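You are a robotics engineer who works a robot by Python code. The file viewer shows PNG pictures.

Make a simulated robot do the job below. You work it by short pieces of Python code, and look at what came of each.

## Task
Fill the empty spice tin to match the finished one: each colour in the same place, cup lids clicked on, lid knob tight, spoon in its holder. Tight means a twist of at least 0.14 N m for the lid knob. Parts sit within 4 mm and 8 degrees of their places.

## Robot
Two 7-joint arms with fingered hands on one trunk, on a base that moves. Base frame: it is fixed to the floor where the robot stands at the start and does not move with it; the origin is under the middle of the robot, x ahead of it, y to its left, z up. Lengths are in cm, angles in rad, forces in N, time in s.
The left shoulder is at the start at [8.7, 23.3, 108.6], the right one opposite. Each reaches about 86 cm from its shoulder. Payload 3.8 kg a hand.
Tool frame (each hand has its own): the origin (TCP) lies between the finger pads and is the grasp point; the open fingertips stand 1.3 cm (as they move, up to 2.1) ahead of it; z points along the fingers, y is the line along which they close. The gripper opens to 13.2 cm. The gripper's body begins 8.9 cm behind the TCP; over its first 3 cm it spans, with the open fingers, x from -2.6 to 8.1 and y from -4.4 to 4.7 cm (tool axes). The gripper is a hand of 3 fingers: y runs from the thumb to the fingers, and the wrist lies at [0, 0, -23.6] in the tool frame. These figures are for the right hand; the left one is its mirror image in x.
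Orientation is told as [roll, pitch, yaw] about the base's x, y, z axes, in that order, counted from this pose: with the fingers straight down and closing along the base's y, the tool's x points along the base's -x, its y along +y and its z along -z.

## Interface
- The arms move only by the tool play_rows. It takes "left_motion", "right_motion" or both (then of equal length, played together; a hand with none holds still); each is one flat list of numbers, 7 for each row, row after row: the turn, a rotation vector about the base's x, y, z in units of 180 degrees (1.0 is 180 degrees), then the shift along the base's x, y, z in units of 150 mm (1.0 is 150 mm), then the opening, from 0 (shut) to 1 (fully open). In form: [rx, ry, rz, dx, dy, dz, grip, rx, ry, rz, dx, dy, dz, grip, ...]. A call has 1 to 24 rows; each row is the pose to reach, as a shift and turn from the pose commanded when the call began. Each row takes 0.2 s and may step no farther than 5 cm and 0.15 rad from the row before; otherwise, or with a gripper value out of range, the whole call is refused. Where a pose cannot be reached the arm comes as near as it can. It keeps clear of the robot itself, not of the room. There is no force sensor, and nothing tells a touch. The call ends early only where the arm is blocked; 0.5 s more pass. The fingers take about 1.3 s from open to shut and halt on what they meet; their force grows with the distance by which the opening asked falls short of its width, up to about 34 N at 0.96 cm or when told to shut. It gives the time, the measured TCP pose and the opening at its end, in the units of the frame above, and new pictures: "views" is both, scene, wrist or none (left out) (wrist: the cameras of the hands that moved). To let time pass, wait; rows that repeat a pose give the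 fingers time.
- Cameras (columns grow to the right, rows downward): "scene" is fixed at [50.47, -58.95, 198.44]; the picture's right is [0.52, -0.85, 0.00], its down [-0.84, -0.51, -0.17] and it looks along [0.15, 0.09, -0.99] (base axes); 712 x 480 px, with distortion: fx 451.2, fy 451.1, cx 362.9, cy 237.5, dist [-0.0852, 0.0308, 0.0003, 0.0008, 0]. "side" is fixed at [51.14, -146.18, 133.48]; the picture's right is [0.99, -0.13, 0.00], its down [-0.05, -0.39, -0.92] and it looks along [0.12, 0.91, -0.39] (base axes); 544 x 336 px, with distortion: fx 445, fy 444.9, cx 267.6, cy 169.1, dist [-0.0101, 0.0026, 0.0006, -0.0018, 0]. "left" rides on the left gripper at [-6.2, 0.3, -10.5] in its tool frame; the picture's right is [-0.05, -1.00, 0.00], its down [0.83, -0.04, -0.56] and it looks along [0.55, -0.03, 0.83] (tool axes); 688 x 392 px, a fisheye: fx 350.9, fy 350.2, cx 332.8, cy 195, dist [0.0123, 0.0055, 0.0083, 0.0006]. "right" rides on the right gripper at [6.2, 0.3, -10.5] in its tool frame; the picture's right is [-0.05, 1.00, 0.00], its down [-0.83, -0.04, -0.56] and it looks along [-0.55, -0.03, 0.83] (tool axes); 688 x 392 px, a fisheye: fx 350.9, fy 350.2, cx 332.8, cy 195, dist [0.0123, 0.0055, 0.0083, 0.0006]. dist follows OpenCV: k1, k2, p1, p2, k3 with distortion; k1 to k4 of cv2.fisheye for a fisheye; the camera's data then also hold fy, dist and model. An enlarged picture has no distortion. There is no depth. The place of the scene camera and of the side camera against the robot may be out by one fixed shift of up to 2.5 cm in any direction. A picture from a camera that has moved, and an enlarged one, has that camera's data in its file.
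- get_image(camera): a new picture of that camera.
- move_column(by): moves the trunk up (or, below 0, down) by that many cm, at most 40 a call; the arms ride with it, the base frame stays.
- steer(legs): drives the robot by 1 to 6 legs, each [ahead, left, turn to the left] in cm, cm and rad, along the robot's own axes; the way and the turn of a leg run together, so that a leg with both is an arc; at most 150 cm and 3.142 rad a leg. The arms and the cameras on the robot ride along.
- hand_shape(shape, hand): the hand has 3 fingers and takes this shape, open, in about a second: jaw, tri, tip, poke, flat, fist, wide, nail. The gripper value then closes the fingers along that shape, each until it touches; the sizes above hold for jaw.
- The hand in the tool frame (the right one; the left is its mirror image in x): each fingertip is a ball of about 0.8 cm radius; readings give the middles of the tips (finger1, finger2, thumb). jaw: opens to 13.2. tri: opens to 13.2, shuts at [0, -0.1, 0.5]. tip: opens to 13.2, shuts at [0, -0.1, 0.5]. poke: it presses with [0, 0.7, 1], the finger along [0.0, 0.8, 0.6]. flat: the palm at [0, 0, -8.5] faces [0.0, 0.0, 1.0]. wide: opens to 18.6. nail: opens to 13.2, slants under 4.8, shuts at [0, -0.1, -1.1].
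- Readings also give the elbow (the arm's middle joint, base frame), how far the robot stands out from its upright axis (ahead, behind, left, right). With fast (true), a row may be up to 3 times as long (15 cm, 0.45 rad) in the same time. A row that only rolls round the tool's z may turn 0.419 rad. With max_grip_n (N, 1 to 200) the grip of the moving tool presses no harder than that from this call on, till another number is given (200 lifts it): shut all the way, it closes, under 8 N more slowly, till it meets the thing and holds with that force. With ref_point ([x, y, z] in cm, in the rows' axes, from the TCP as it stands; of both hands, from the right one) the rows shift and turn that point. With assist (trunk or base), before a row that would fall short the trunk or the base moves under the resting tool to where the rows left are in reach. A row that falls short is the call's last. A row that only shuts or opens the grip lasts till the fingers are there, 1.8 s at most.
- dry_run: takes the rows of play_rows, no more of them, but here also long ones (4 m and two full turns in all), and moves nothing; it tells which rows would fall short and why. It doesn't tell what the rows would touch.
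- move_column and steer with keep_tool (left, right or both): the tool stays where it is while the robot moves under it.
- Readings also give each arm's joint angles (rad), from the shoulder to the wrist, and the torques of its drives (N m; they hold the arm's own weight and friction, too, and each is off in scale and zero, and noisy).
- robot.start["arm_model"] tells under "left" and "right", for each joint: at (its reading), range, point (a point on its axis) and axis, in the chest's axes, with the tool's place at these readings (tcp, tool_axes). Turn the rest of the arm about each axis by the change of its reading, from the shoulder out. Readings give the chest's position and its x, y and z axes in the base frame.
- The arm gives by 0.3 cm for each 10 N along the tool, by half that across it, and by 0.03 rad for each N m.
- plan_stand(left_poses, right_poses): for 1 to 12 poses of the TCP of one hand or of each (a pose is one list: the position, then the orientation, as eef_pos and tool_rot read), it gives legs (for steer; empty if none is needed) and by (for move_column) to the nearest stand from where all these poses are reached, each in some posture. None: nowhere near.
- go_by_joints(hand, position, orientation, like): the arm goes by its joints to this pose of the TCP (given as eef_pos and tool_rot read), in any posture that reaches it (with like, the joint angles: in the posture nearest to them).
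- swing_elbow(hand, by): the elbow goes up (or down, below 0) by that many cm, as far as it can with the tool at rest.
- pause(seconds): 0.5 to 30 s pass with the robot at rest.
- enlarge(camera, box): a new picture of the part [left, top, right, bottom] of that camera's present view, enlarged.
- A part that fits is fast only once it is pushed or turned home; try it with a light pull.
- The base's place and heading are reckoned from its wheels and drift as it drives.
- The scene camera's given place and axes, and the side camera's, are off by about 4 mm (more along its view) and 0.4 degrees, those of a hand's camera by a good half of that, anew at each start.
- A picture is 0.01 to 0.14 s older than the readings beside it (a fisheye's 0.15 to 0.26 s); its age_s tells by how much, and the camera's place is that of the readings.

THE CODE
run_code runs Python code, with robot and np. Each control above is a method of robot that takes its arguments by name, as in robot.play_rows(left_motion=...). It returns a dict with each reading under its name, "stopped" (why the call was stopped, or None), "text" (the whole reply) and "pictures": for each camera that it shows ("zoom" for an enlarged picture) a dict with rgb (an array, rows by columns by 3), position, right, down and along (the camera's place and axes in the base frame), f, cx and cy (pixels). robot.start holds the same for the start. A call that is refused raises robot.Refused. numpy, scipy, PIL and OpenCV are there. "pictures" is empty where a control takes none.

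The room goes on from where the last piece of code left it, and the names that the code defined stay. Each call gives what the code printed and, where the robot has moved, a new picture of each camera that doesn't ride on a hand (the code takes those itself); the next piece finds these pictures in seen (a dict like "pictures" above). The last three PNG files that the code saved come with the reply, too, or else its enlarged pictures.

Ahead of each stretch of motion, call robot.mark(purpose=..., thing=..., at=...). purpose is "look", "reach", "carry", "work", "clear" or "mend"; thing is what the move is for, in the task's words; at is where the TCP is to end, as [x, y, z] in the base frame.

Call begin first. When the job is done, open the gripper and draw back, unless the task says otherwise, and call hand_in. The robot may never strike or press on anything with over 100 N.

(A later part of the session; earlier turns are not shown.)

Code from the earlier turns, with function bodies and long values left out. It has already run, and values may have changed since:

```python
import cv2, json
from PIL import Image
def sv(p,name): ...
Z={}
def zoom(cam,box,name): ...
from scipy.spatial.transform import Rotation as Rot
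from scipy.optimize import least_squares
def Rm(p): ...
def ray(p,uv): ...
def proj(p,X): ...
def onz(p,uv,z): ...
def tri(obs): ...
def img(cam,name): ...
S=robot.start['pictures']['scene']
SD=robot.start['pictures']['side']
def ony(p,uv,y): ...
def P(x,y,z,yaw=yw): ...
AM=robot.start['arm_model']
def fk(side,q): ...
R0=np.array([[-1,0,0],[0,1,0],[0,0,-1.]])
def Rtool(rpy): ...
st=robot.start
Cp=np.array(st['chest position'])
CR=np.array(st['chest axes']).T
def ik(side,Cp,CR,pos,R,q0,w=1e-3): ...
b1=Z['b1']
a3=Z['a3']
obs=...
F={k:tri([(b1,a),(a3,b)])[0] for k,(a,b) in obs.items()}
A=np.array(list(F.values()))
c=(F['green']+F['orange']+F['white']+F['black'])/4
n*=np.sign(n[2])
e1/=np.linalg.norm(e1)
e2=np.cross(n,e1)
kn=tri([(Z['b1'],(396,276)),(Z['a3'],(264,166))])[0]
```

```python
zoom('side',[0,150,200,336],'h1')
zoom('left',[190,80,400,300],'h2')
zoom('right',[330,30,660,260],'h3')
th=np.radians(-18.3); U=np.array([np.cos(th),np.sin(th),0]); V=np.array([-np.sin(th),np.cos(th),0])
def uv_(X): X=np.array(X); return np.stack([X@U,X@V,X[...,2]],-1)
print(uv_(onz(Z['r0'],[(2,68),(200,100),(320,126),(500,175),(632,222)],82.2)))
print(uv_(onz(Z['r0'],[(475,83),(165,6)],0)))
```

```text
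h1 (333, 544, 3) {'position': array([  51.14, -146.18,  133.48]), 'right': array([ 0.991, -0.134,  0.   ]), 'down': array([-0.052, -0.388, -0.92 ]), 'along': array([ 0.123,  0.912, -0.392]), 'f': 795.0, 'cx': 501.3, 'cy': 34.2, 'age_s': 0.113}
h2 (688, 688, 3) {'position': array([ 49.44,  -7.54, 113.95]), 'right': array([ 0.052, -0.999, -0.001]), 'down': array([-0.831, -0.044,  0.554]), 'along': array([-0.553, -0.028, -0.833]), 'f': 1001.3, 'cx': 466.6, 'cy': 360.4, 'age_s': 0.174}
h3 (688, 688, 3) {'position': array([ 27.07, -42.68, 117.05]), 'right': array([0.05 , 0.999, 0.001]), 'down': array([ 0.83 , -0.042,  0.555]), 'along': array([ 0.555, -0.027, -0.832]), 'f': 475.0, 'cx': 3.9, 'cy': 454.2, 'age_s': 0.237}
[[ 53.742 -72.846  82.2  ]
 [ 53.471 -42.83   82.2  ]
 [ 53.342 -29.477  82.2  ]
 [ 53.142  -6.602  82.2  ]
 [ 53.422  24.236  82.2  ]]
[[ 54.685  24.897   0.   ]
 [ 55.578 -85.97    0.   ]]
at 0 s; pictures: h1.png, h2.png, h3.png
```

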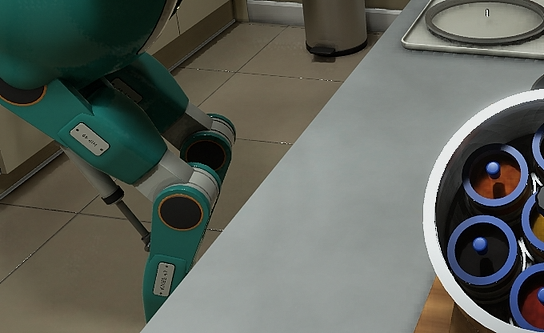

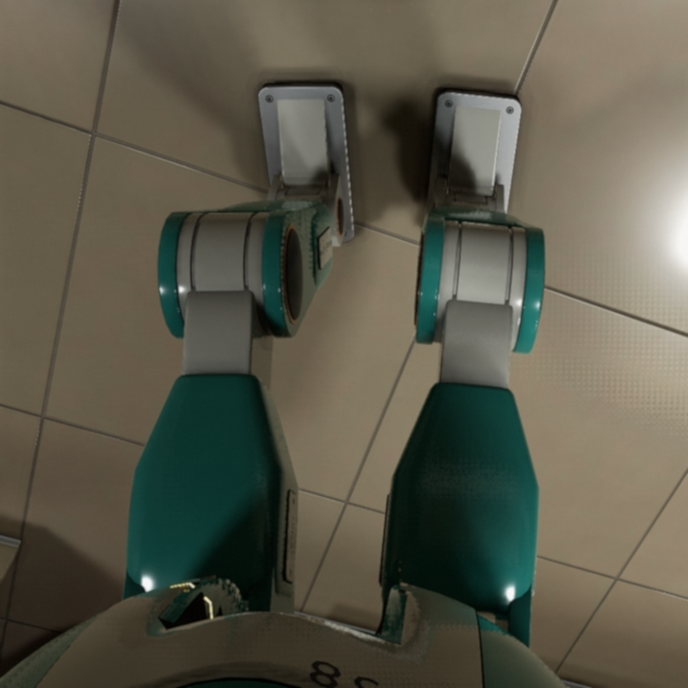

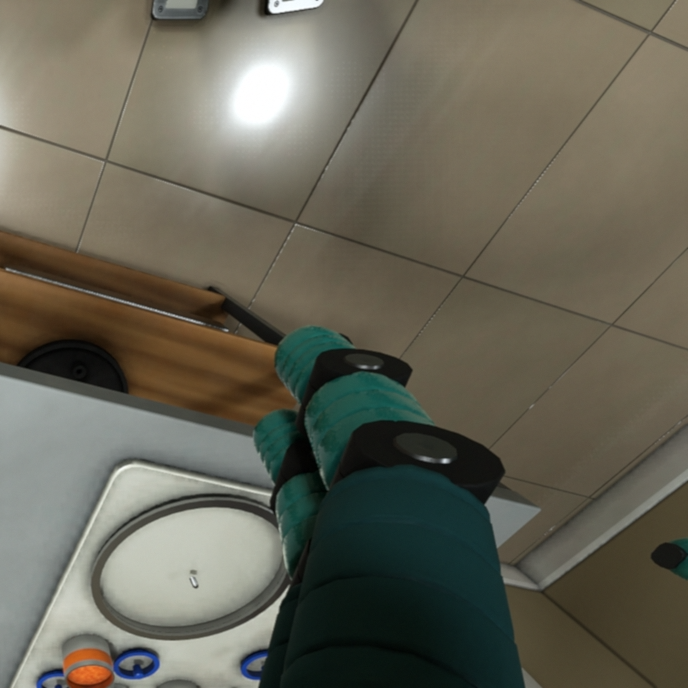

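```python
SH=np.array([0,0.5,-1.55])
def shf(p): q=dict(p); q['position']=np.array(p['position'])+SH; return q
print('knee',tri([(shf(Z['h1']),(181,210)),(Z['h2'],(541,290))]))
d=ray(Z['h2'],[(485,222),(485,290),(485,353)]); print(np.degrees(np.arccos(d[0]@d[1])))
print('edge',uv_(onz(Z['h3'],[(0,376),(130,406),(250,437),(539,510)],82.2)), uv_(onz(Z['h3'],[(0,364),(130,394),(250,425)],80)))
print('torso in scene',uv_(onz(shf(S),[(0,473),(40,468),(70,455),(0,290),(40,290)],92)),onz(shf(S),[(0,473),(40,468),(70,455),(0,290),(40,290)],92))
def W(u,v,z): return U*u+V*v+np.array([0,0,z])
def chest(u,v,phi,dz=0):
    h=th+phi; Rz=Rot.from_euler('z',h).as_matrix(); return W(u,v,0)+Rz@np.array([4,0,107.29+dz]),Rz@CR
tg={'green':(105.3,13,87.5),'greenup':(105.3,13,95),'lidA':(106.2,-10.7,84),'black':(105.5,5.4,87.5),'tinfar':(99.5,-39.5,97),'tinR':(96.4,-45,97),'tinR2':(90,-45,87.5),'corner':(61.7,14,84),'lid2':(82.3,12.3,84),'biglid':(70.2,-3.8,85),'knob':(67.4,11.9,84)}
for (u,v,phi) in [(29.5,2,np.radians(35)),(29.5,-2,np.radians(50))]:
    Cp_,CR_=chest(u,v,phi); print('phi',np.degrees(phi),'shoulder',uv_(Cp_+CR_@np.array(AM['right']['point'][1])))
    for k,t in tg.items():
        out=[]
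        for yaw in (-0.3,):
            q,e=ik('right',Cp_,CR_,W(*t),Rtool([0,0,yaw]),np.array([1.9,0.8,0.9,1.0,0.8,1.5,0]),w=0.02)
            print('  ',k,round(e,2),q,uv_(Cp_+CR_@fk('right',q)[2][3]))
```

```text
knee (array([  9.113, -15.551,  43.587]), [0.5903939183639387, 0.5903939183639458])
3.846811997173296
edge [[ 54.411 -28.085  82.2  ]
 [ 54.146 -17.023  82.2  ]
 [ 54.177  -5.82   82.2  ]
 [ 54.099  25.372  82.2  ]] [[ 54.333 -28.12   80.   ]
 [ 54.015 -16.554  80.   ]
 [ 54.002  -4.856  80.   ]]
torso in scene [[-20.411 -13.711  92.   ]
 [-12.444 -18.766  92.   ]
 [ -5.272 -20.906  92.   ]
 [  2.566  21.36   92.   ]
 [ 10.471  14.768  92.   ]] [[-23.683  -6.608  92.   ]
 [-17.708 -13.909  92.   ]
 [-11.57  -18.193  92.   ]
 [  9.143  19.474  92.   ]
 [ 14.579  10.733  92.   ]]
phi 35.0 shoulder [ 49.868 -12.146 108.692]
   green 0.0 [2.077 0.327 1.76  0.627 1.617 1.638 1.653] [ 76.043   7.056 109.279]
   greenup 0.0 [2.178 0.424 1.726 0.481 1.588 1.748 1.724] [ 76.937   5.044 113.443]
   lidA 0.0 [1.983 0.489 1.825 1.086 1.599 1.581 1.013] [ 79.127   2.022 107.415]
   black 0.0 [2.072 0.309 1.754 0.914 1.608 1.647 1.382] [ 75.738   7.477 108.973]
   tinfar 0.0 [2.128 1.113 1.709 0.949 1.372 1.709 0.551] [ 81.183 -16.316 115.971]
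   tinR 0.0 [2.125 1.234 1.713 0.924 1.347 1.696 0.456] [ 80.356 -20.135 116.27 ]
   tinR2 0.0 [1.87  1.061 1.852 1.374 1.527 1.619 0.146] [ 82.174 -16.172 109.581]
   corner 9.88 [ 2.794 -0.371  2.536  2.293  1.458  1.497  0.983] [ 49.693  18.379 119.817]
   lid2 0.0 [ 2.518 -0.371  2.254  1.907  1.464  1.344  1.2  ] [ 53.984  19.533 114.025]
   biglid 2.07 [ 2.841 -0.079  2.536  2.483  1.344  0.959  0.692] [ 56.072  14.744 125.958]
   knob 5.83 [ 2.789 -0.371  2.536  2.237  1.442  1.369  1.04 ] [ 49.772  18.413 119.714]
phi 50.0 shoulder [ 52.835 -10.392 108.692]
   green 0.0 [2.049 0.417 1.768 0.992 1.588 1.641 1.455] [ 75.457  12.918 109.093]
   greenup 0.0 [2.15  0.478 1.69  0.916 1.54  1.756 1.486] [ 75.929  11.944 113.072]
   lidA 0.0 [1.935 0.681 1.857 1.289 1.583 1.574 0.874] [ 81.151   5.652 107.571]
   black 0.0 [2.039 0.457 1.772 1.176 1.573 1.64  1.23 ] [ 76.392  11.982 109.074]
   tinfar 0.0 [2.209 1.363 1.668 1.078 1.256 1.633 0.447] [ 83.651 -14.281 117.885]
   tinR 0.0 [2.279 1.497 1.626 1.029 1.206 1.606 0.369] [ 82.587 -18.551 118.536]
   tinR2 0.0 [2.115 1.42  1.88  1.428 1.268 1.377 0.093] [ 83.889 -16.126 116.012]
   corner 6.29 [ 2.813 -0.371  2.536  2.411  1.487  1.371  1.131] [ 44.483  18.816 120.246]
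   lid2 0.0 [ 2.141 -0.319  1.799  2.059  1.63   1.645  1.126] [ 54.031  21.868 105.604]
   biglid 4.19 [2.937 0.412 2.536 2.483 1.019 0.622 0.937] [ 63.214   8.476 133.24 ]
   knob 2.3 [ 2.805 -0.371  2.536  2.401  1.495  1.229  1.135] [ 44.601  18.913 120.069]
at 0 s; pictures: none, as the robot has not moved
```

```python
def iksw(side,Cp_,CR_,pos,R,sw,q0):
    m=AM[side]; lo=np.array(m['range'])[:,0]+.03; hi=np.array(m['range'])[:,1]-.03
    lo[6]=-9;hi[6]=9
    pt=CR_.T@(np.array(pos)-Cp_); Rt=CR_.T@R; q0=np.clip(q0,lo+1e-3,hi-1e-3)
    sh=np.array(m['point'][1]); wr=pt-23.6*Rt[:,2]; a=(wr-sh)/np.linalg.norm(wr-sh); up=CR_.T@np.array([0,0,1.]); up=up-a*(up@a); up/=np.linalg.norm(up)
    out=np.cross(up,a)*(1 if side=='left' else -1)
    dirn=np.cos(sw)*up+np.sin(sw)*out; perp=np.cross(a,dirn)
    def f(q):
        p,Rr,pts=fk(side,q); e=pts[3]-sh; return np.r_[p-pt,20*Rot.from_matrix(Rr@Rt.T).as_rotvec(),3*np.arctan2(e@perp,e@dirn)]
    s=least_squares(f,q0,bounds=(lo,hi),max_nfev=25)
    return s.x,np.linalg.norm(s.fun)
import time
t0=time.time()
for side,(u,v,phi) in [('left',(30.5,-25,-30)),('left',(32,-28,-15))]:
    Cp_,CR_=chest(u,v,np.radians(phi)); print(side,phi,'shoulder',uv_(Cp_+CR_@np.array(AM[side]['point'][1])))
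    for k,t in tg.items():
        q=np.array(AM[side]['at']); row=[]
        for sw in (30,60,80,100,120):
            q,e=iksw(side,Cp_,CR_,W(*t),Rtool([0,0,1.2]),np.radians(sw),q); row.append(round(e,1))
            if sw==80: q80=q
        print('  ',k,row,q80)
print(time.time()-t0)
```

```text
left -30 shoulder [ 49.644  -9.125 108.477]
   green [np.float64(0.4), np.float64(0.0), np.float64(0.0), np.float64(0.0), np.float64(0.0)] [ 1.507  1.657 -1.197  0.753 -1.312  1.538 -0.044]
   greenup [np.float64(0.7), np.float64(0.0), np.float64(0.0), np.float64(0.0), np.float64(0.0)] [ 1.933  1.653 -1.542  0.642 -1.311  1.67  -0.101]
   lidA [np.float64(0.3), np.float64(0.0), np.float64(0.0), np.float64(0.0), np.float64(0.0)] [ 1.742  1.407 -1.356  1.062 -1.391  1.463  0.524]
   black [np.float64(0.7), np.float64(0.0), np.float64(0.0), np.float64(0.0), np.float64(0.0)] [ 1.59   1.644 -1.234  0.964 -1.341  1.523  0.189]
   tinfar [np.float64(0.0), np.float64(0.0), np.float64(0.0), np.float64(0.0), np.float64(0.0)] [ 2.2    0.834 -1.496  0.776 -1.328  1.692  0.896]
   tinR [np.float64(0.0), np.float64(0.0), np.float64(0.0), np.float64(0.0), np.float64(0.0)] [ 2.22   0.701 -1.477  0.713 -1.335  1.699  0.971]
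   tinR2 [np.float64(0.0), np.float64(0.0), np.float64(0.0), np.float64(0.0), np.float64(0.0)] [ 2.071  0.838 -1.469  1.232 -1.391  1.506  1.308]
   corner [np.float64(6.3), np.float64(7.0), np.float64(7.6), np.float64(8.3), np.float64(9.1)] [ 0.174  2.536 -1.738  2.377  1.097  0.602 -2.257]
   lid2 [np.float64(0.0), np.float64(0.0), np.float64(0.0), np.float64(0.5), np.float64(1.5)] [ 2.222  2.474 -1.979  1.979 -1.501  1.41   0.406]
   biglid [np.float64(2.6), np.float64(2.8), np.float64(2.8), np.float64(2.6), np.float64(2.7)] [ 2.721  2.49  -2.248  2.483 -1.537  1.716  1.052]
   knob [np.float64(4.9), np.float64(5.1), np.float64(5.4), np.float64(5.8), np.float64(6.4)] [ 1.371  2.536 -1.653  2.334 -1.322  1.004  0.482]
left -15 shoulder [ 46.383  -7.711 108.477]
   green [np.float64(0.3), np.float64(0.1), np.float64(0.1), np.float64(0.1), np.float64(0.1)] [ 1.97   1.104 -2.246  0.213 -0.642  1.53  -0.322]
   greenup [np.float64(0.6), np.float64(0.6), np.float64(0.6), np.float64(0.6), np.float64(0.6)] [ 2.098  1.139 -2.058  0.2   -0.908  1.65  -0.306]
   lidA [np.float64(0.0), np.float64(0.0), np.float64(0.0), np.float64(0.0), np.float64(0.0)] [ 1.922  0.995 -1.476  0.755 -1.381  1.489  0.386]
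   black [np.float64(0.0), np.float64(0.0), np.float64(0.0), np.float64(0.0), np.float64(0.0)] [ 1.898  1.226 -1.473  0.666 -1.349  1.55   0.07 ]
   tinfar [np.float64(0.5), np.float64(0.5), np.float64(0.5), np.float64(0.5), np.float64(0.5)] [ 2.236  0.306 -1.083  0.202 -1.752  1.766  0.592]
   tinR [np.float64(0.8), np.float64(0.8), np.float64(0.8), np.float64(0.8), np.float64(0.8)] [ 2.253  0.205 -0.964  0.205 -1.854  1.764  0.692]
   tinR2 [np.float64(0.0), np.float64(0.0), np.float64(0.0), np.float64(0.0), np.float64(0.0)] [ 2.138  0.486 -1.46   0.985 -1.389  1.526  1.161]
   corner [np.float64(2.8), np.float64(2.7), np.float64(3.1), np.float64(3.6), np.float64(4.2)] [ 1.591  2.536 -1.663  2.413 -1.411  1.119  0.391]
   lid2 [np.float64(0.0), np.float64(0.0), np.float64(0.0), np.float64(0.7), np.float64(1.7)] [ 2.722  2.14  -2.407  1.872 -1.518  1.417  0.427]
   biglid [np.float64(0.3), np.float64(0.3), np.float64(0.9), np.float64(1.8), np.float64(2.0)] [ 0.938  2.051 -0.581  2.483 -1.352  1.19   1.106]
   knob [np.float64(0.5), np.float64(0.0), np.float64(0.1), np.float64(1.0), np.float64(2.0)] [ 2.119  2.536 -1.897  2.377 -1.531  1.373  0.467]
10.53258466720581
at 0 s; pictures: none, as the robot has not moved
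```

```python
SDs=shf(SD);Ss=shf(S)
d=ray(SDs,[(429,30),(424,5)]); o=SDs['position']
print('switch',uv_(np.array([o+di*(113.7-o@U)/(di@U) for di in d])))
X,e=tri([(shf(Z['g2']),(267,54)),(shf(Z['g3']),(257,116))]); print('spoon top',X,uv_(X),e)
X,e=tri([(shf(Z['g2']),(264,211)),(shf(Z['g3']),(339,274))]); print('stand top',X,uv_(X),e)
def leg_to(cur,tu,tv,phi):
    T=W(tu,tv,0); h=th+phi; dth=h-cur[2]
    dd=Rot.from_euler('z',-cur[2]).as_matrix()@(T-np.array([cur[0],cur[1],0]))
    if abs(dth)<1e-4: return [dd[0],dd[1],0.]
    Vm=np.array([[np.sin(dth),-(1-np.cos(dth))],[1-np.cos(dth),np.sin(dth)]])/dth
    a=np.linalg.solve(Vm,dd[:2]); return [float(a[0]),float(a[1]),float(dth)]
leg=leg_to(st['robot x, y, heading'],24.5,-22,np.radians(-30)); print(leg)
robot.mark(purpose='reach',thing='cup lid',at=W(58.2,-50.4,103.5).tolist())
r=robot.steer(legs=[leg]); print(r['text']); 
b=r['robot x, y, heading']; print(uv_([b[0],b[1],0]),np.degrees(b[2]-th))
```

```text
switch [[113.7     5.057 119.936]
 [113.7    20.195 125.411]]
spoon top [ 76.355 -12.052  92.099] [76.277 12.532 92.099] [0.19726111950053735, 0.19726111950053274]
stand top [ 76.322 -12.024  85.469] [76.237 12.549 85.469] [0.1540181963714382, 0.15401819637144362]
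[27.42427143607732, -19.836107795915478, -0.8399940287132611]
time_s: 2.9
left_eef_pos: [38.21, -66.95, 103.41]
left_tool_rot: [0.0, 0.001, -0.875]
left_gripper_width: 13.18
left_shape: jaw
left_fingertips: [[-1.18, 7.41, 0.52], [1.2, 7.45, 0.54], [-0.04, -7.45, 0.42]]
left_joint angles: [2.236, 0.471, -0.997, 1.47, -1.377, 1.918, -0.014]
left_joint torques: [16.77, 3.01, 8.74, 0.12, -0.1, -0.07, 0.03]
left_elbow: [57.42, -46.5, 116.51]
right_eef_pos: [4.71, -81.98, 106.44]
right_tool_rot: [-0.001, -0.001, -0.875]
right_gripper_width: 13.18
right_shape: jaw
right_fingertips: [[1.19, 7.35, 0.57], [-1.17, 7.43, 0.52], [-0.03, -7.43, 0.37]]
right_joint angles: [2.347, 0.201, 1.325, 2.019, 1.077, 1.927, -0.295]
right_joint torques: [11.59, 3.18, -5.23, -2.28, 0.08, 0.16, 0.03]
right_elbow: [28.97, -68.81, 118.29]
trunk travel left (down, up): [-37.5, 10.7]
robot x, y, heading: [16.74, -28.82, -0.875]
stands out: [52.0, 28.0, 29.9, 51.7]
chest position: [19.12, -31.84, 107.46]
chest axes: [[0.5729, -0.6847, -0.4506], [0.767, 0.6416, 0.0003], [0.2888, -0.3458, 0.8928]]
[ 24.943 -22.106   0.   ] -31.833807073947032
at 3 s; pictures: scene, side
```

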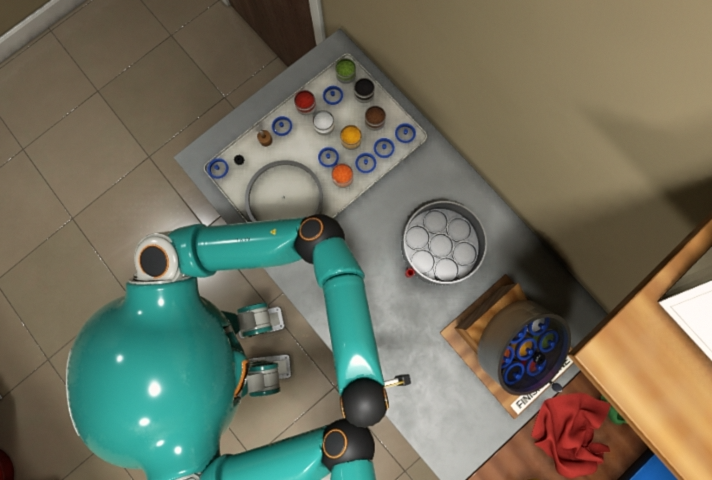

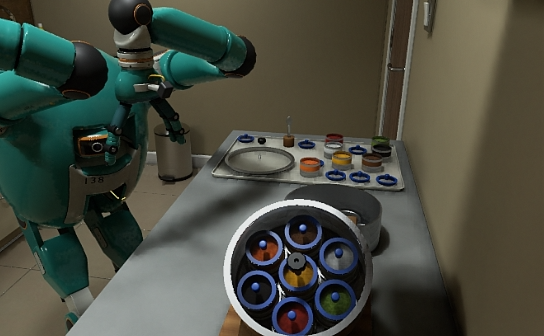

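```python
p=zoom('scene',[200,270,340,410],'i1')
p=img('left','l1')
print({a:b for a,b in p.items() if a!='rgb'})
```

```text
i1 (481, 712, 3) {'position': array([ 50.5 , -58.95, 198.44]), 'right': array([ 0.521, -0.854,  0.   ]), 'down': array([-0.841, -0.513, -0.171]), 'along': array([ 0.146,  0.089, -0.985]), 'f': 1508.5, 'cx': 673.0, 'cy': -108.8, 'age_s': 0.078}
{'position': array([ 42.52, -71.5 , 114.  ]), 'right': array([-0.733, -0.681,  0.   ]), 'down': array([-0.566,  0.609,  0.556]), 'along': array([-0.378,  0.407, -0.832]), 'f': 350.9, 'cx': 332.8, 'cy': 195.0, 'fy': 350.2, 'dist': array([0.012, 0.005, 0.008, 0.001]), 'model': 'fisheye', 'age_s': 0.18}
at 3 s; pictures: i1.png, l1.png
```

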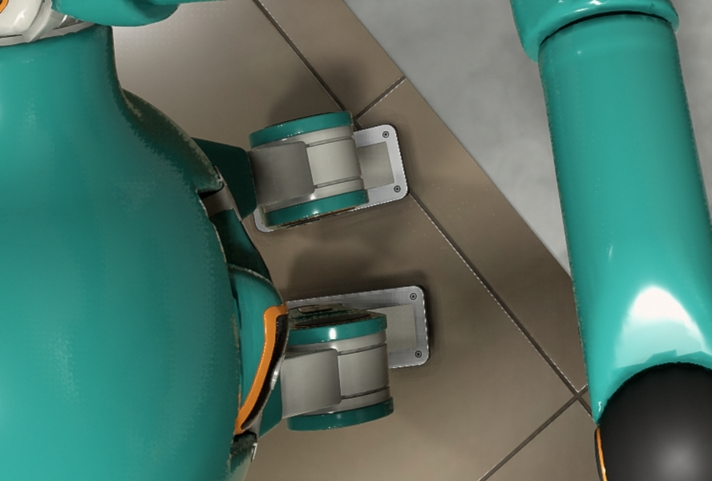

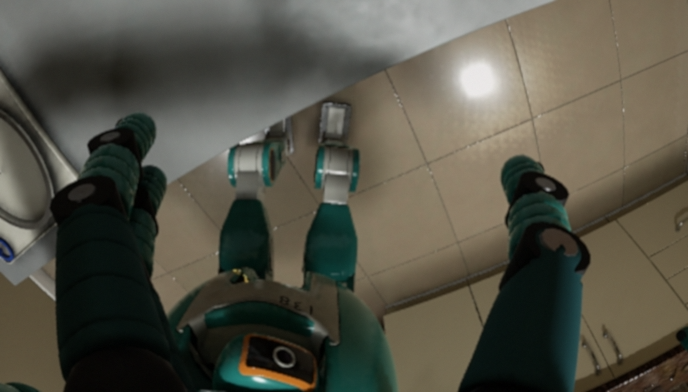

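```python
i1=shf(Z['i1'])
print('knee corner',uv_(onz(i1,(352,114),43.6)),'foot',uv_(onz(i1,(394,126),1.5)),'chest',uv_(onz(i1,[(190,140),(150,105),(285,310)],95)))
print('edge scene',uv_(onz(i1,[(345,0),(570,277)],82.2)))
print('edge cam',uv_(onz(Z['l1'],[(168,184),(300,109),(420,55),(540,6)],82.2)))
print(uv_(r['left_eef_pos']),uv_(r['left_elbow']))
```

```text
knee corner [ 44.17  -15.829  43.6  ] foot [ 41.249 -13.965   1.5  ] chest [[ 42.297 -18.173  95.   ]
 [ 41.655 -14.598  95.   ]
 [ 40.392 -30.946  95.   ]]
edge scene [[ 54.66  -14.722  82.2  ]
 [ 54.64  -41.615  82.2  ]]
edge cam [[ 54.645 -28.453  82.2  ]
 [ 54.374 -46.32   82.2  ]
 [ 53.847 -58.674  82.2  ]
 [ 53.634 -71.847  82.2  ]]
[ 57.299 -51.566 103.41 ] [ 69.117 -26.119 116.51 ]
at 3 s; pictures: none, as the robot has not moved
```

```python
b=r['robot x, y, heading']
dd=Rot.from_euler('z',-b[2]).as_matrix()@W(6.5,-2.5,0)
robot.mark(purpose='reach',thing='cup lid',at=W(63.8,-54.1,103.4).tolist())
r=robot.steer(legs=[[float(dd[0]),float(dd[1]),0.0]]); print(r['text'])
b=r['robot x, y, heading']; print(uv_([b[0],b[1],0]),np.degrees(b[2]-th))
CMD={}
def sync(r,sides=('left','right')):
    for s in sides:
        g=CMD[s]['g'] if s in CMD else 1.0
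        CMD[s]=dict(p=np.array(r[s+'_eef_pos'],float),R=Rtool(r[s+'_tool_rot']),g=g)
sync(r)
def Ry(yaw): return Rtool([0,0,yaw])
def yaw_of(R): return Rot.from_matrix(R@R0.T).as_euler('xyz')[2]
from scipy.interpolate import PchipInterpolator
def path(side,wps,step=4.2,astep=0.135,ease=True,n=None):
    """wps: list of (pos, rotvec-from-current or None, grip or None); smooth path, returns list of (p,rv,g)"""
    c=CMD[side]; K=[np.r_[c['p'],0,0,0,c['g']]]
    for p,rv,g in wps:
        l=K[-1]; K.append(np.r_[p if p is not None else l[:3], rv if rv is not None else l[3:6], g if g is not None else l[6]])
    K=np.array(K)
    def cost(D): return np.maximum(np.linalg.norm(D[:,:3],axis=1)/step,np.linalg.norm(D[:,3:6],axis=1)/astep)
    s=np.r_[0,np.cumsum(np.maximum(cost(np.diff(K,axis=0)),1e-3))]
    f=PchipInterpolator(s,K); ss=np.linspace(0,s[-1],600); D=f(ss); L=np.r_[0,np.cumsum(cost(np.diff(D,axis=0))+1e-7)]
    N=n or max(1,int(np.ceil(L[-1]+(0.9 if ease else 0))))
    w=np.ones(N)
    if ease and N>=3: w[0]=0.6; w[-1]=0.5
    t=np.cumsum(w)/w.sum()*L[-1]
    return [f(np.interp(x,L,ss)) for x in t]
def torows(side,pts):
    c=CMD[side]; out=[]
    for k in pts: out+=list(k[3:6]/np.pi)+list((k[:3]-c['p'])/15.)+[float(np.clip(k[6],0,1))]
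    return [float(x) for x in out]
LOG=[]
def brief(r,side='left'):
    print('t',r['time_s'],'stopped',r['stopped'],'pos',np.array(r[side+'_eef_pos']),'err',np.array(r[side+'_eef_pos'])-CMD[side]['p'],'rot',r[side+'_tool_rot'],'w',r[side+'_gripper_width'])
    print('  tips',r[side+'_fingertips'],'\n  q',r[side+'_joint angles'],'tau',r[side+'_joint torques'],'elbow uvz',uv_(r[side+'_elbow']),'chest',r['chest position'])
def play(side,pts,quiet=False,**kw):
    global r
    r=robot.play_rows(**{side+'_motion':torows(side,pts)},**kw)
    k=pts[-1]; c=CMD[side]; c['p']=k[:3].copy(); c['R']=Rot.from_rotvec(k[3:6]).as_matrix()@c['R']; c['g']=float(k[6])
    LOG.append((side,c['p'].copy(),{a:b for a,b in r.items() if a not in('pictures',)}))
    if not quiet: brief(r,side)
    if r['stopped'] or 'short' in r['text']: print(r['text'])
    return r
def dyaw(side,yaw): return np.array([0,0,yaw-yaw_of(CMD[side]['R'])])
pts=path('left',[(W(86,-36,99.5),dyaw('left',0.55),0.25)])
print(len(pts)); print(robot.dry_run(left_motion=torows('left',pts))['text'],W(86,-36,99.5))
```

```text
time_s: 5.8
left_eef_pos: [39.35, -67.85, 103.46]
left_tool_rot: [0.0, 0.001, -0.875]
left_gripper_width: 13.18
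left_shape: jaw
left_fingertips: [[-1.18, 7.41, 0.52], [1.2, 7.45, 0.54], [-0.04, -7.45, 0.42]]
left_joint angles: [2.236, 0.471, -0.997, 1.47, -1.377, 1.92, -0.014]
left_joint torques: [16.54, 2.68, 8.88, 0.07, -0.15, -0.03, 0.03]
left_elbow: [58.54, -47.54, 116.56]
right_eef_pos: [5.82, -82.85, 106.51]
right_tool_rot: [-0.001, -0.001, -0.875]
right_gripper_width: 13.18
right_shape: jaw
right_fingertips: [[1.19, 7.35, 0.57], [-1.17, 7.43, 0.52], [-0.03, -7.43, 0.37]]
right_joint angles: [2.347, 0.201, 1.325, 2.019, 1.077, 1.927, -0.295]
right_joint torques: [11.64, 3.31, -5.22, -2.1, 0.08, 0.13, 0.02]
right_elbow: [30.0, -69.82, 118.41]
trunk travel left (down, up): [-37.5, 10.7]
robot x, y, heading: [17.57, -29.9, -0.881]
stands out: [52.0, 28.0, 29.9, 51.6]
chest position: [20.1, -32.76, 107.52]
chest axes: [[0.5727, -0.685, -0.4503], [0.7672, 0.6415, 0.0], [0.2889, -0.3455, 0.8929]]
stopped in leg 1: the robot was blocked (the scanner: something stands in the base's way); the commanded pose is now the measured one
[ 26.07  -22.871   0.   ] -32.17758175102553
12
every row is in reach
left fingertips at the last pose, as now bent (base frame): [[67.5, -54.2, 99.1], [65.4, -55.5, 99.1], [74.2, -67.5, 99.2]] [ 70.347 -61.183  99.5  ]
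at 6 s; pictures: scene, side
```

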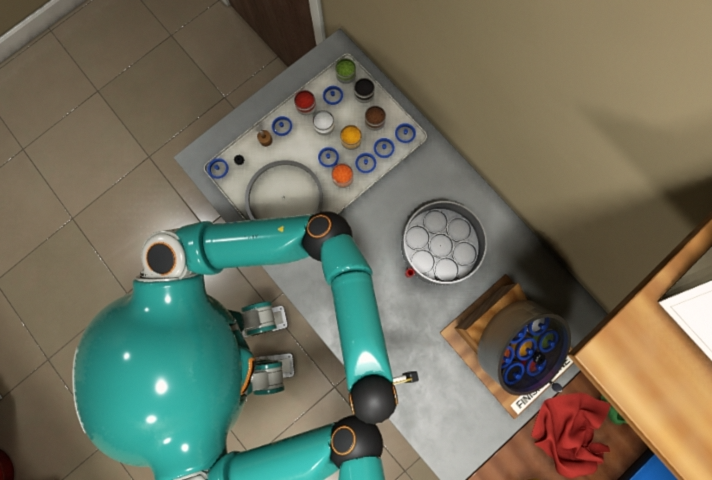

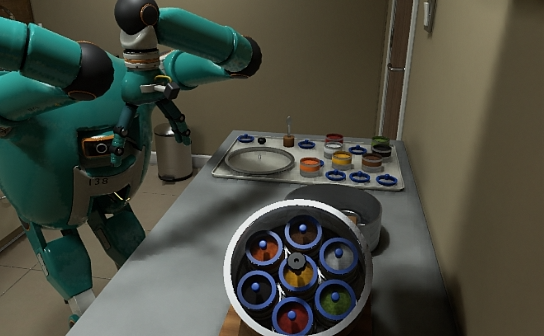

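```python
def dry(side,p,yaw,g=0.25,via=None):
    c=CMD[side]; wps=([] if via is None else [(via,dyaw(side,yaw)*0.5,g)])+[(p,dyaw(side,yaw),g)]
    pts=path(side,wps,step=8,astep=0.25,ease=False)
    return robot.dry_run(**{side+'_motion':torows(side,pts)})['text'].split('\n')[0]
for k,t in dict(green=(105.3,13,87.5),greenup=(105.3,13,93),black=(105.5,5.4,87.5),L6=(106.2,-10.7,84),tinfar=(99.5,-39.5,95),tinR=(96.4,-45,95),tinRlow=(96.4,-45,87.5),far=(109,-8,86),far2=(111,-8,86)).items():
    print(k,dry('left',W(*t),1.2,via=W(85,-25,98)))
```

```text
green left hand would fall short: row 11 (row 11: the arm is stretched; short by 1.3 cm and 0.017 rad; no clear posture reaches the last pose from here; it does with the base 10.0 cm ahead and 0.0 to the left; it does with the tool turned by [-0.087, -0.244, 0.0] rad about the base axes; with assist the robot looks for a place from which the rows are in reach)
greenup left hand would fall short: row 11 (row 11: the arm is stretched; short by 2.2 cm and 0.052 rad; no clear posture reaches the last pose from here; it does with the base 10.0 cm ahead and 0.0 to the left; it does with the tool turned by [-0.087, -0.244, 0.0] rad about the base axes; with assist the robot looks for a place from which the rows are in reach)
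black every row is in reach
L6 every row is in reach
tinfar left hand would fall short: row 10 (row 10: the arm is stretched; short by 1.4 cm and 0.035 rad; no clear posture reaches the last pose from here; it does with the base 10.0 cm ahead and 0.0 to the left; it does with the tool turned by [-0.244, -0.105, 0.0] rad about the base axes; with assist the robot looks for a place from which the rows are in reach)
tinR left hand would fall short: row 10 (row 10: the arm is stretched; short by 2.0 cm and 0.052 rad; no clear posture reaches the last pose from here; it does with the base 10.0 cm ahead and 0.0 to the left; it does with the tool turned by [-0.244, -0.105, 0.0] rad about the base axes; with assist the robot looks for a place from which the rows are in reach)
tinRlow left hand would fall short: row 10 (row 10: the arm is stretched; short by 1.1 cm and 0.035 rad; the last pose is in reach with the trunk moved by -5.0 cm; with assist the robot looks for a place from which the rows are in reach)
far left hand would fall short: row 9 (row 9: the arm is stretched; short by 1.3 cm and 0.035 rad; no clear posture reaches the last pose from here; it does with the base 10.0 cm ahead and 0.0 to the left; it does with the tool turned by [-0.087, -0.244, 0.0] rad about the base axes; with assist the robot looks for a place from which the rows are in reach)
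far2 left hand would fall short: row 9 (row 9: the arm is stretched; short by 3.7 cm and 0.122 rad; no clear posture reaches the last pose from here; it does with the base 10.0 cm ahead and 0.0 to the left; it does with the tool turned by [-0.192, -0.489, 0.0] rad about the base axes; with assist the robot looks for a place from which the rows are in reach)
at 6 s; pictures: scene, side
```

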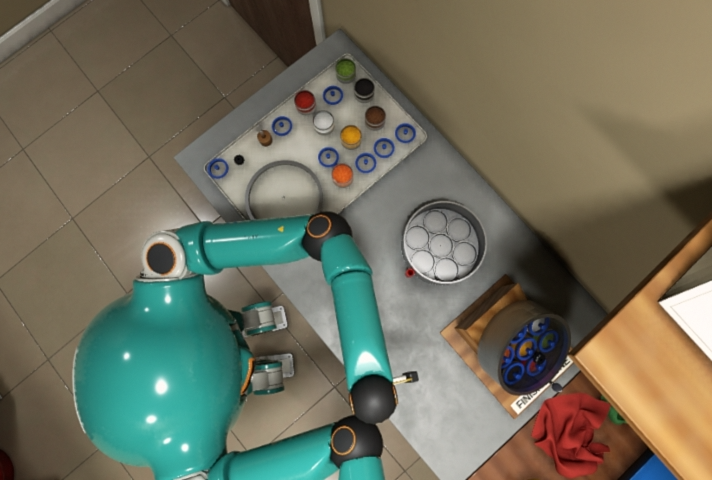

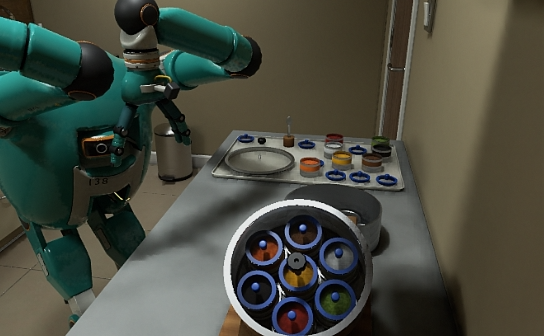

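```python
b=list(r['robot x, y, heading']); b[2]=-0.8744
leg=leg_to(b,25.8,-13.5,np.radians(-58)); print(leg)
robot.mark(purpose='reach',thing='cup lid',at=W(42.2,-54.4,103.4).tolist())
r=robot.steer(legs=[leg]); print(r['text']); sync(r)
b=r['robot x, y, heading']; print(uv_([b[0],b[1],0]),np.degrees(b[2]-th))
for k,t in dict(green=(105.3,13,87.5),greenup=(105.3,13,93),L2=(98.6,10.4,84),L1=(82.3,12.3,84),red=(91,13,87.5),tinfar=(99.5,-39.5,96),tinR=(96.4,-45,96)).items():
    print(k,dry('left',W(*t),1.2,via=W(85,-25,98)))
```

```text
[-6.865430205813876, 6.503958924401736, -0.4572862192716737]
time_s: 7.6
left_eef_pos: [22.55, -64.96, 103.58]
left_tool_rot: [-0.002, 0.001, -1.343]
left_gripper_width: 13.18
left_shape: jaw
left_fingertips: [[-1.18, 7.41, 0.52], [1.2, 7.45, 0.54], [-0.04, -7.45, 0.42]]
left_joint angles: [2.236, 0.471, -0.997, 1.47, -1.377, 1.92, -0.014]
left_joint torques: [16.34, 3.41, 9.02, 0.7, -0.12, -0.11, 0.05]
left_elbow: [48.81, -55.34, 116.53]
right_eef_pos: [-14.21, -63.2, 106.39]
right_tool_rot: [-0.001, 0.001, -1.342]
right_gripper_width: 13.18
right_shape: jaw
right_fingertips: [[1.19, 7.35, 0.57], [-1.17, 7.43, 0.52], [-0.03, -7.43, 0.37]]
right_joint angles: [2.347, 0.201, 1.325, 2.019, 1.077, 1.927, -0.295]
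right_joint torques: [11.39, 2.73, -5.24, -2.4, -0.01, 0.14, 0.06]
right_elbow: [13.57, -62.24, 118.42]
trunk travel left (down, up): [-37.5, 10.7]
robot x, y, heading: [20.28, -21.25, -1.344]
stands out: [52.0, 28.0, 29.9, 51.7]
chest position: [21.14, -25.1, 107.34]
chest axes: [[0.2027, -0.8692, -0.4509], [0.9739, 0.227, 0.0002], [0.1022, -0.4392, 0.8926]]
[ 25.927 -13.808   0.   ] -58.70552766558265
green every row is in reach
greenup every row is in reach
L2 every row is in reach
L1 left hand would fall short: row 11, 12, 13 (row 11: joint 2 at its end (1 is at the shoulder); short by 3.1 cm and 0.087 rad; another posture of the arm reaches the last pose; with assist the robot looks for a place from which the rows are in reach)
red every row is in reach
tinfar every row is in reach
tinR every row is in reach
at 8 s; pictures: scene, side
```

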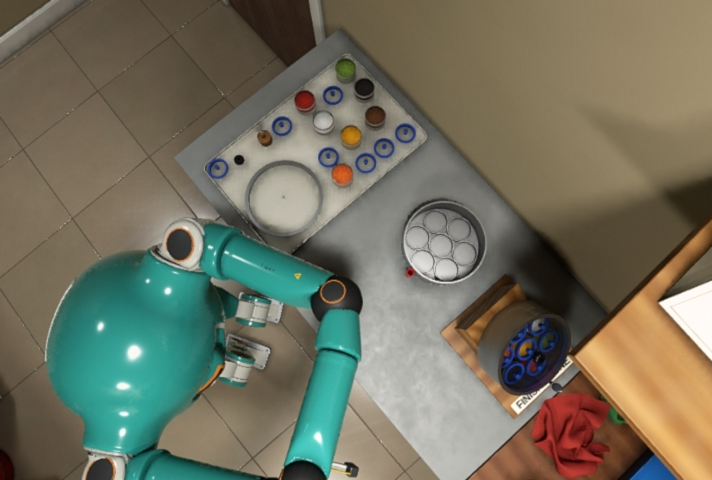

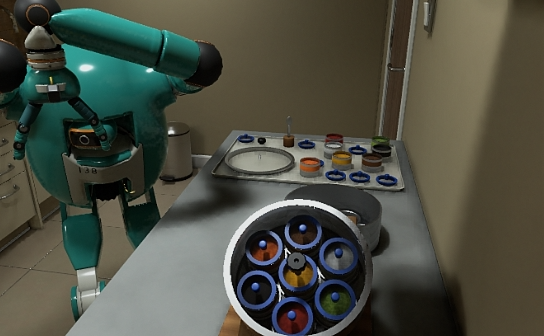

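```python
CMD['left']['R']=Ry(-1.3425); CMD['left']['p'][2]=103.52
robot.mark(purpose='reach',thing='cup lid',at=W(99.2,-10.1,84.1).tolist())
pts=path('left',[(W(75,-45,101.5),dyaw('left',-0.1),1.0),(W(95,-32,97.5),dyaw('left',1.0),1.0)])
print(len(pts)); t=robot.dry_run(left_motion=torows('left',pts))['text']; print(t)
if 'every row' in t:
    play('left',pts)
    VIEWS={}
    def shot(name,box=None,side='left'):
        rr=robot.get_image(camera=side) if box is None else robot.enlarge(camera=side,box=[int(x) for x in box])
        p=dict(rr['pictures'][side if box is None else 'zoom']); p['cmdp']=CMD[side]['p'].copy(); p['cmdR']=CMD[side]['R'].copy(); p['side']=side
        p['eef']=np.array(r[side+'_eef_pos']); p['rot']=np.array(r[side+'_tool_rot']); p['tips']=np.array(r[side+'_fingertips'])
        Z[name]=p; sv(p,name+'.png'); return p
    p=shot('A0'); print({a:b for a,b in p.items() if a!='rgb'})
    p=shot('A1',[180,30,500,350]); print({a:b for a,b in p.items() if a!='rgb'})
```

```text
19
every row is in reach
left fingertips at the last pose, as now bent (base frame): [[74.5, -55.1, 97.0], [73.2, -57.1, 97.0], [86.4, -64.2, 97.1]]
t 11.8 stopped None pos [ 80.21 -59.99  97.57] err [0.062 0.221 0.07 ] rot [0.002, -0.004, 0.999] w 13.18
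  tips [[-1.18, 7.41, 0.52], [1.2, 7.45, 0.54], [-0.04, -7.45, 0.42]] 
  q [2.084, 1.667, -1.466, 1.363, -1.325, 1.698, 0.939] tau [11.47, 0.25, 9.21, 0.42, -0.22, 0.09, 0.05] elbow uvz [ 81.324  -5.672 116.75 ] chest [21.1, -24.94, 107.34]
{'position': array([ 83.35, -54.75, 108.15]), 'right': array([ 0.868, -0.496, -0.001]), 'down': array([-0.412, -0.723,  0.554]), 'along': array([-0.276, -0.481, -0.832]), 'f': 350.9, 'cx': 332.8, 'cy': 195.0, 'fy': 350.2, 'dist': array([0.012, 0.005, 0.008, 0.001]), 'model': 'fisheye', 'age_s': 0.179, 'cmdp': array([ 80.148, -60.211,  97.5  ]), 'cmdR': array([[-0.54 , -0.841,  0.   ],
       [-0.841,  0.54 ,  0.   ],
       [ 0.   ,  0.   , -1.   ]]), 'side': 'left', 'eef': array([ 80.21, -59.99,  97.57]), 'rot': array([ 0.002, -0.004,  0.999]), 'tips': array([[-1.18,  7.41,  0.52],
       [ 1.2 ,  7.45,  0.54],
       [-0.04, -7.45,  0.42]])}
{'position': array([ 83.35, -54.75, 108.15]), 'right': array([ 0.868, -0.496, -0.001]), 'down': array([-0.412, -0.723,  0.554]), 'along': array([-0.276, -0.481, -0.832]), 'f': 646.2, 'cx': 325.9, 'cy': 356.4, 'age_s': 0.179, 'cmdp': array([ 80.148, -60.211,  97.5  ]), 'cmdR': array([[-0.54 , -0.841,  0.   ],
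       [-0.841,  0.54 ,  0.   ],
       [ 0.   ,  0.   , -1.   ]]), 'side': 'left', 'eef': array([ 80.21, -59.99,  97.57]), 'rot': array([ 0.002, -0.004,  0.999]), 'tips': array([[-1.18,  7.41,  0.52],
       [ 1.2 ,  7.45,  0.54],
       [-0.04, -7.45,  0.42]])}
at 12 s; pictures: scene, side, A0.png, A1.png
```

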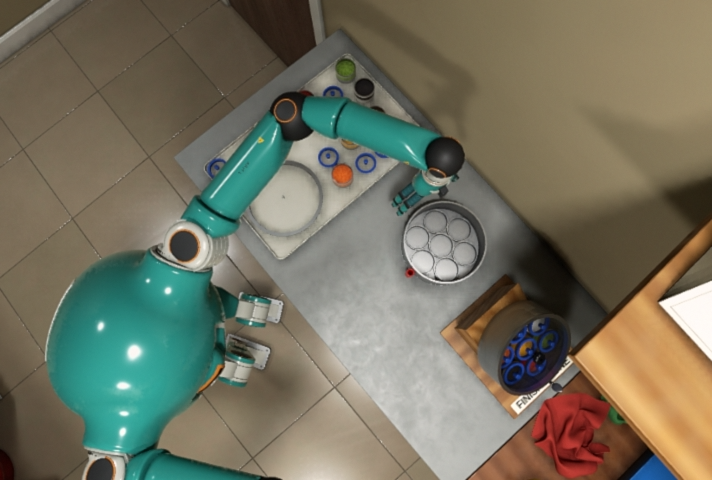

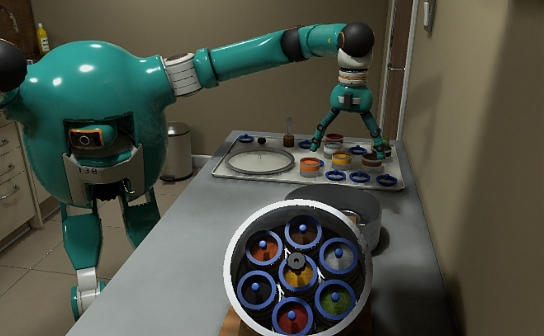

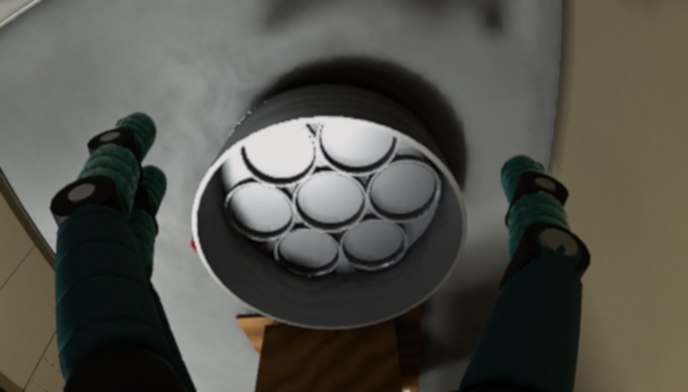

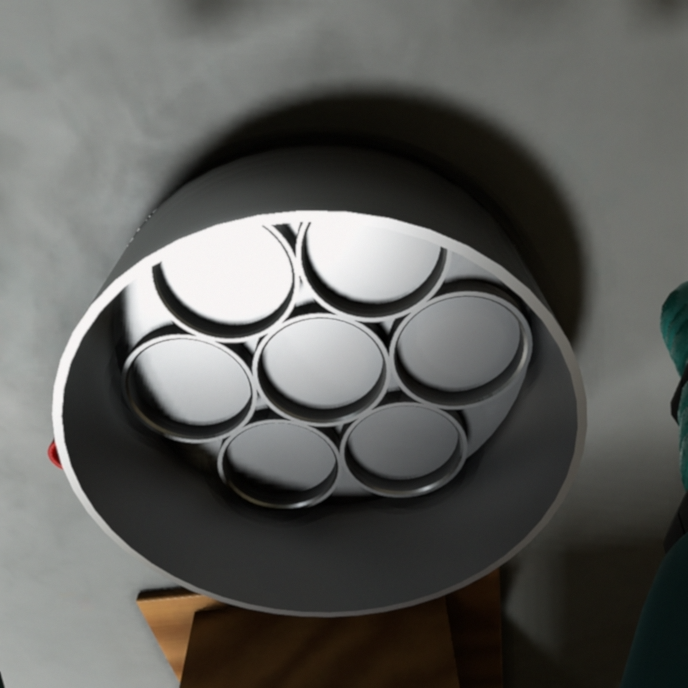

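```python
from scipy.ndimage import map_coordinates, gaussian_filter
def circ(c,r_,a): return np.c_[c[0]+r_*np.cos(a),c[1]+r_*np.sin(a),np.full(len(a),c[2])]
def chan(p,mode):
    I=np.asarray(p['rgb'],float)
    if mode=='gray': G=I.mean(2)
    elif mode=='blue': G=(I[...,2]-0.5*(I[...,0]+I[...,1]))/(I.sum(2)+30)*400
    elif mode=='sat': G=(I.max(2)-I.min(2))/(I.max(2)+20)*200
    elif mode=='red': G=(I[...,0]-0.5*(I[...,2]+I[...,1]))/(I.sum(2)+30)*400
    elif mode=='log': G=np.log(I.mean(2)+12)*70
    return gaussian_filter(G,0.8)
def edges(p,c,r_,w=6,mode='gray',pol=0,a=None,thr=2.0,G=None,prior=None):
    """pol=+1: channel rises going outward, -1 falls, 0 either"""
    if a is None: a=np.linspace(0,2*np.pi,120,endpoint=False)
    if G is None: G=chan(p,mode)
    P0=proj(p,circ(c,r_,a)); T=proj(p,circ(c,r_,a+1e-3))-P0; N=np.c_[T[:,1],-T[:,0]]; N/=np.linalg.norm(N,axis=1)[:,None]
    O=proj(p,circ(c,r_+.05,a))-P0; N*=np.sign((N*O).sum(1))[:,None]
    s=np.arange(-w-1,w+1.01,0.25); Q=P0[:,None]+s[None,:,None]*N[:,None]
    v=map_coordinates(G,[Q[...,1],Q[...,0]],order=1,cval=np.nan); g=(v[:,8:]-v[:,:-8])/2; ss=s[4:-4]
    g=np.abs(g) if pol==0 else g*pol
    ok=np.isfinite(g).all(1); g=np.nan_to_num(g)
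    gw=g*(np.exp(-0.5*(ss/prior)**2) if prior else 1)
    j=gw.argmax(1); m=g[np.arange(len(a)),j]; ok&=(m>thr)&(j>0)&(j<len(ss)-1)
    return (P0+ss[j][:,None]*N)[ok]
def cres(p,pts,c,r_):
    X=onz(p,pts,c[2]).reshape(-1,3); return np.hypot(X[:,0]-c[0],X[:,1]-c[1])-r_
def fitc(p,pts,c,r_,free='xyr',sc=0.02):
    x0=dict(x=c[0],y=c[1],z=c[2],r=r_)
    def un(x): d=dict(x0); d.update(zip(free,x)); return np.array([d['x'],d['y'],d['z']]),d['r']
    s=least_squares(lambda x:cres(p,pts,*un(x)),[x0[k] for k in free],loss='cauchy',f_scale=sc)
    c2,r2=un(s.x); e=cres(p,pts,c2,r2); return c2,r2,pts[np.abs(e)<3*sc],float(np.median(np.abs(e)))
def track(p,c,r_,ws=(10,5,3),free='xyr',sc=0.02,**kw):
    G=chan(p,kw.pop('mode','gray'))
    for i,w in enumerate(ws):
        pts=edges(p,c,r_,w=w,G=G,**kw)
        c,r_,inl,med=fitc(p,pts,c,r_,free,sc*(3 if i==0 and len(ws)>1 else 1))
    return c,r_,inl,med
def over(p,circles=(),pts=(),name='ov',scale=1,crop=None):
    I=np.asarray(p['rgb']).astype(np.uint8).copy()
    if scale!=1: I=cv2.resize(I,None,fx=scale,fy=scale,interpolation=cv2.INTER_CUBIC)
    a=np.linspace(0,2*np.pi,90,endpoint=False)
    for c,r_ in circles:
        for u in proj(p,circ(c,r_,a)): 
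            if np.abs(u).max()<1e4: cv2.circle(I,tuple(int(round(x)) for x in (u+.5)*scale-.5),1,(0,255,0),-1)
    for Pn in pts:
        for u in np.array(Pn).reshape(-1,2): cv2.circle(I,tuple(int(round(x)) for x in (u+.5)*scale-.5),1,(255,0,255),-1)
    if crop is not None: I=I[int(crop[1]*scale):int(crop[3]*scale),int(crop[0]*scale):int(crop[2]*scale)]
    Image.fromarray(I).save(name+'.png'); return I
d2=shf(Z['d2']); A1=Z['A1']
c,rr,_,_=fitc(d2,np.array([(166,240),(547,240),(356,50),(356,427.)]),[76,-66,89.3],10,sc=1); c,rr,in1,med=track(d2,c,rr,ws=(3,2)); print('scene rim',c,rr,med,len(in1))
c1,r1,_,_=fitc(A1,np.array([(53,410),(587,420),(320,210),(330,617.)]),c,rr,'xyz',sc=1); c1,r1,in2,med=track(A1,c1,rr,ws=(3,2),free='xyz'); print('hand rim',c1,r1,med,len(in2))
over(d2,[(c,rr)],[in1],'o1');_=over(A1,[(c1,r1)],[in2],'o2')
sk=onz(A1,[(190,386),(279,461),(404,449),(461,346),(322,368)],83.0); print(sk,[np.linalg.norm(s-sk[-1]) for s in sk])
```

```text
scene rim [ 75.951 -66.264  89.3  ] 10.121861145516728 0.008765411670147216 120
hand rim [ 74.567 -69.592  89.429] 10.121861145516728 0.027239791728829843 99
[[ 68.48  -67.518  83.   ]
 [ 69.627 -73.776  83.   ]
 [ 75.683 -76.264  83.   ]
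 [ 80.741 -71.865  83.   ]
 [ 74.539 -69.755  83.   ]] [np.float64(6.458628204093475), np.float64(6.348211074241541), np.float64(6.608715452358339), np.float64(6.5507295094327835), np.float64(0.0)]
at 12 s; pictures: o1.png, o2.png
```

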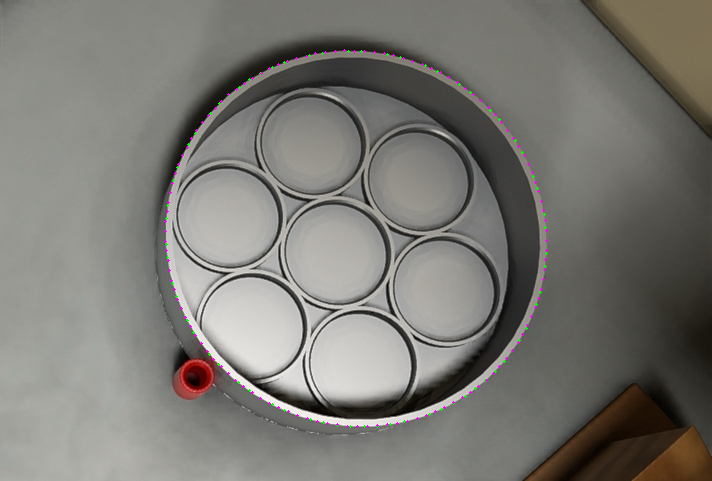

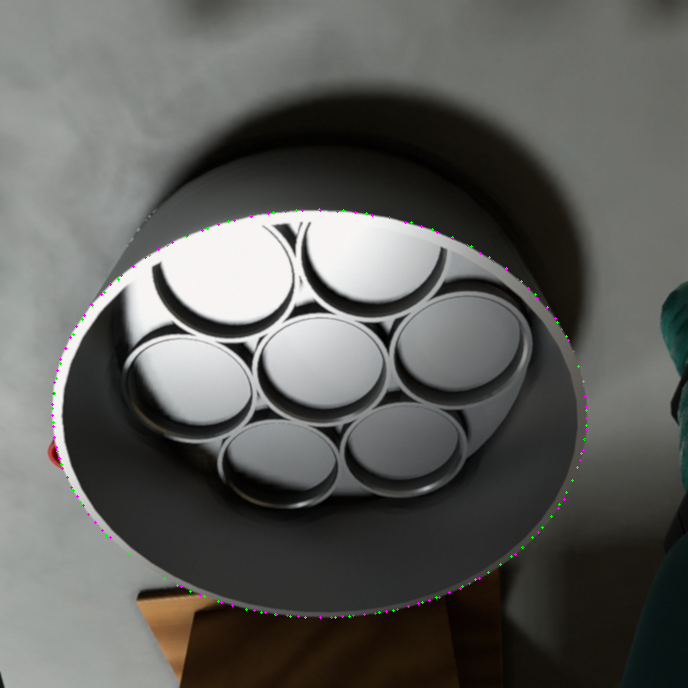

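```python
p=shot('A2',[280,150,390,260]); p=shot('A3',[95,95,195,215]); p=shot('A4',[480,135,580,235])
```

```text
at 12 s; pictures: A2.png, A3.png, A4.png
```

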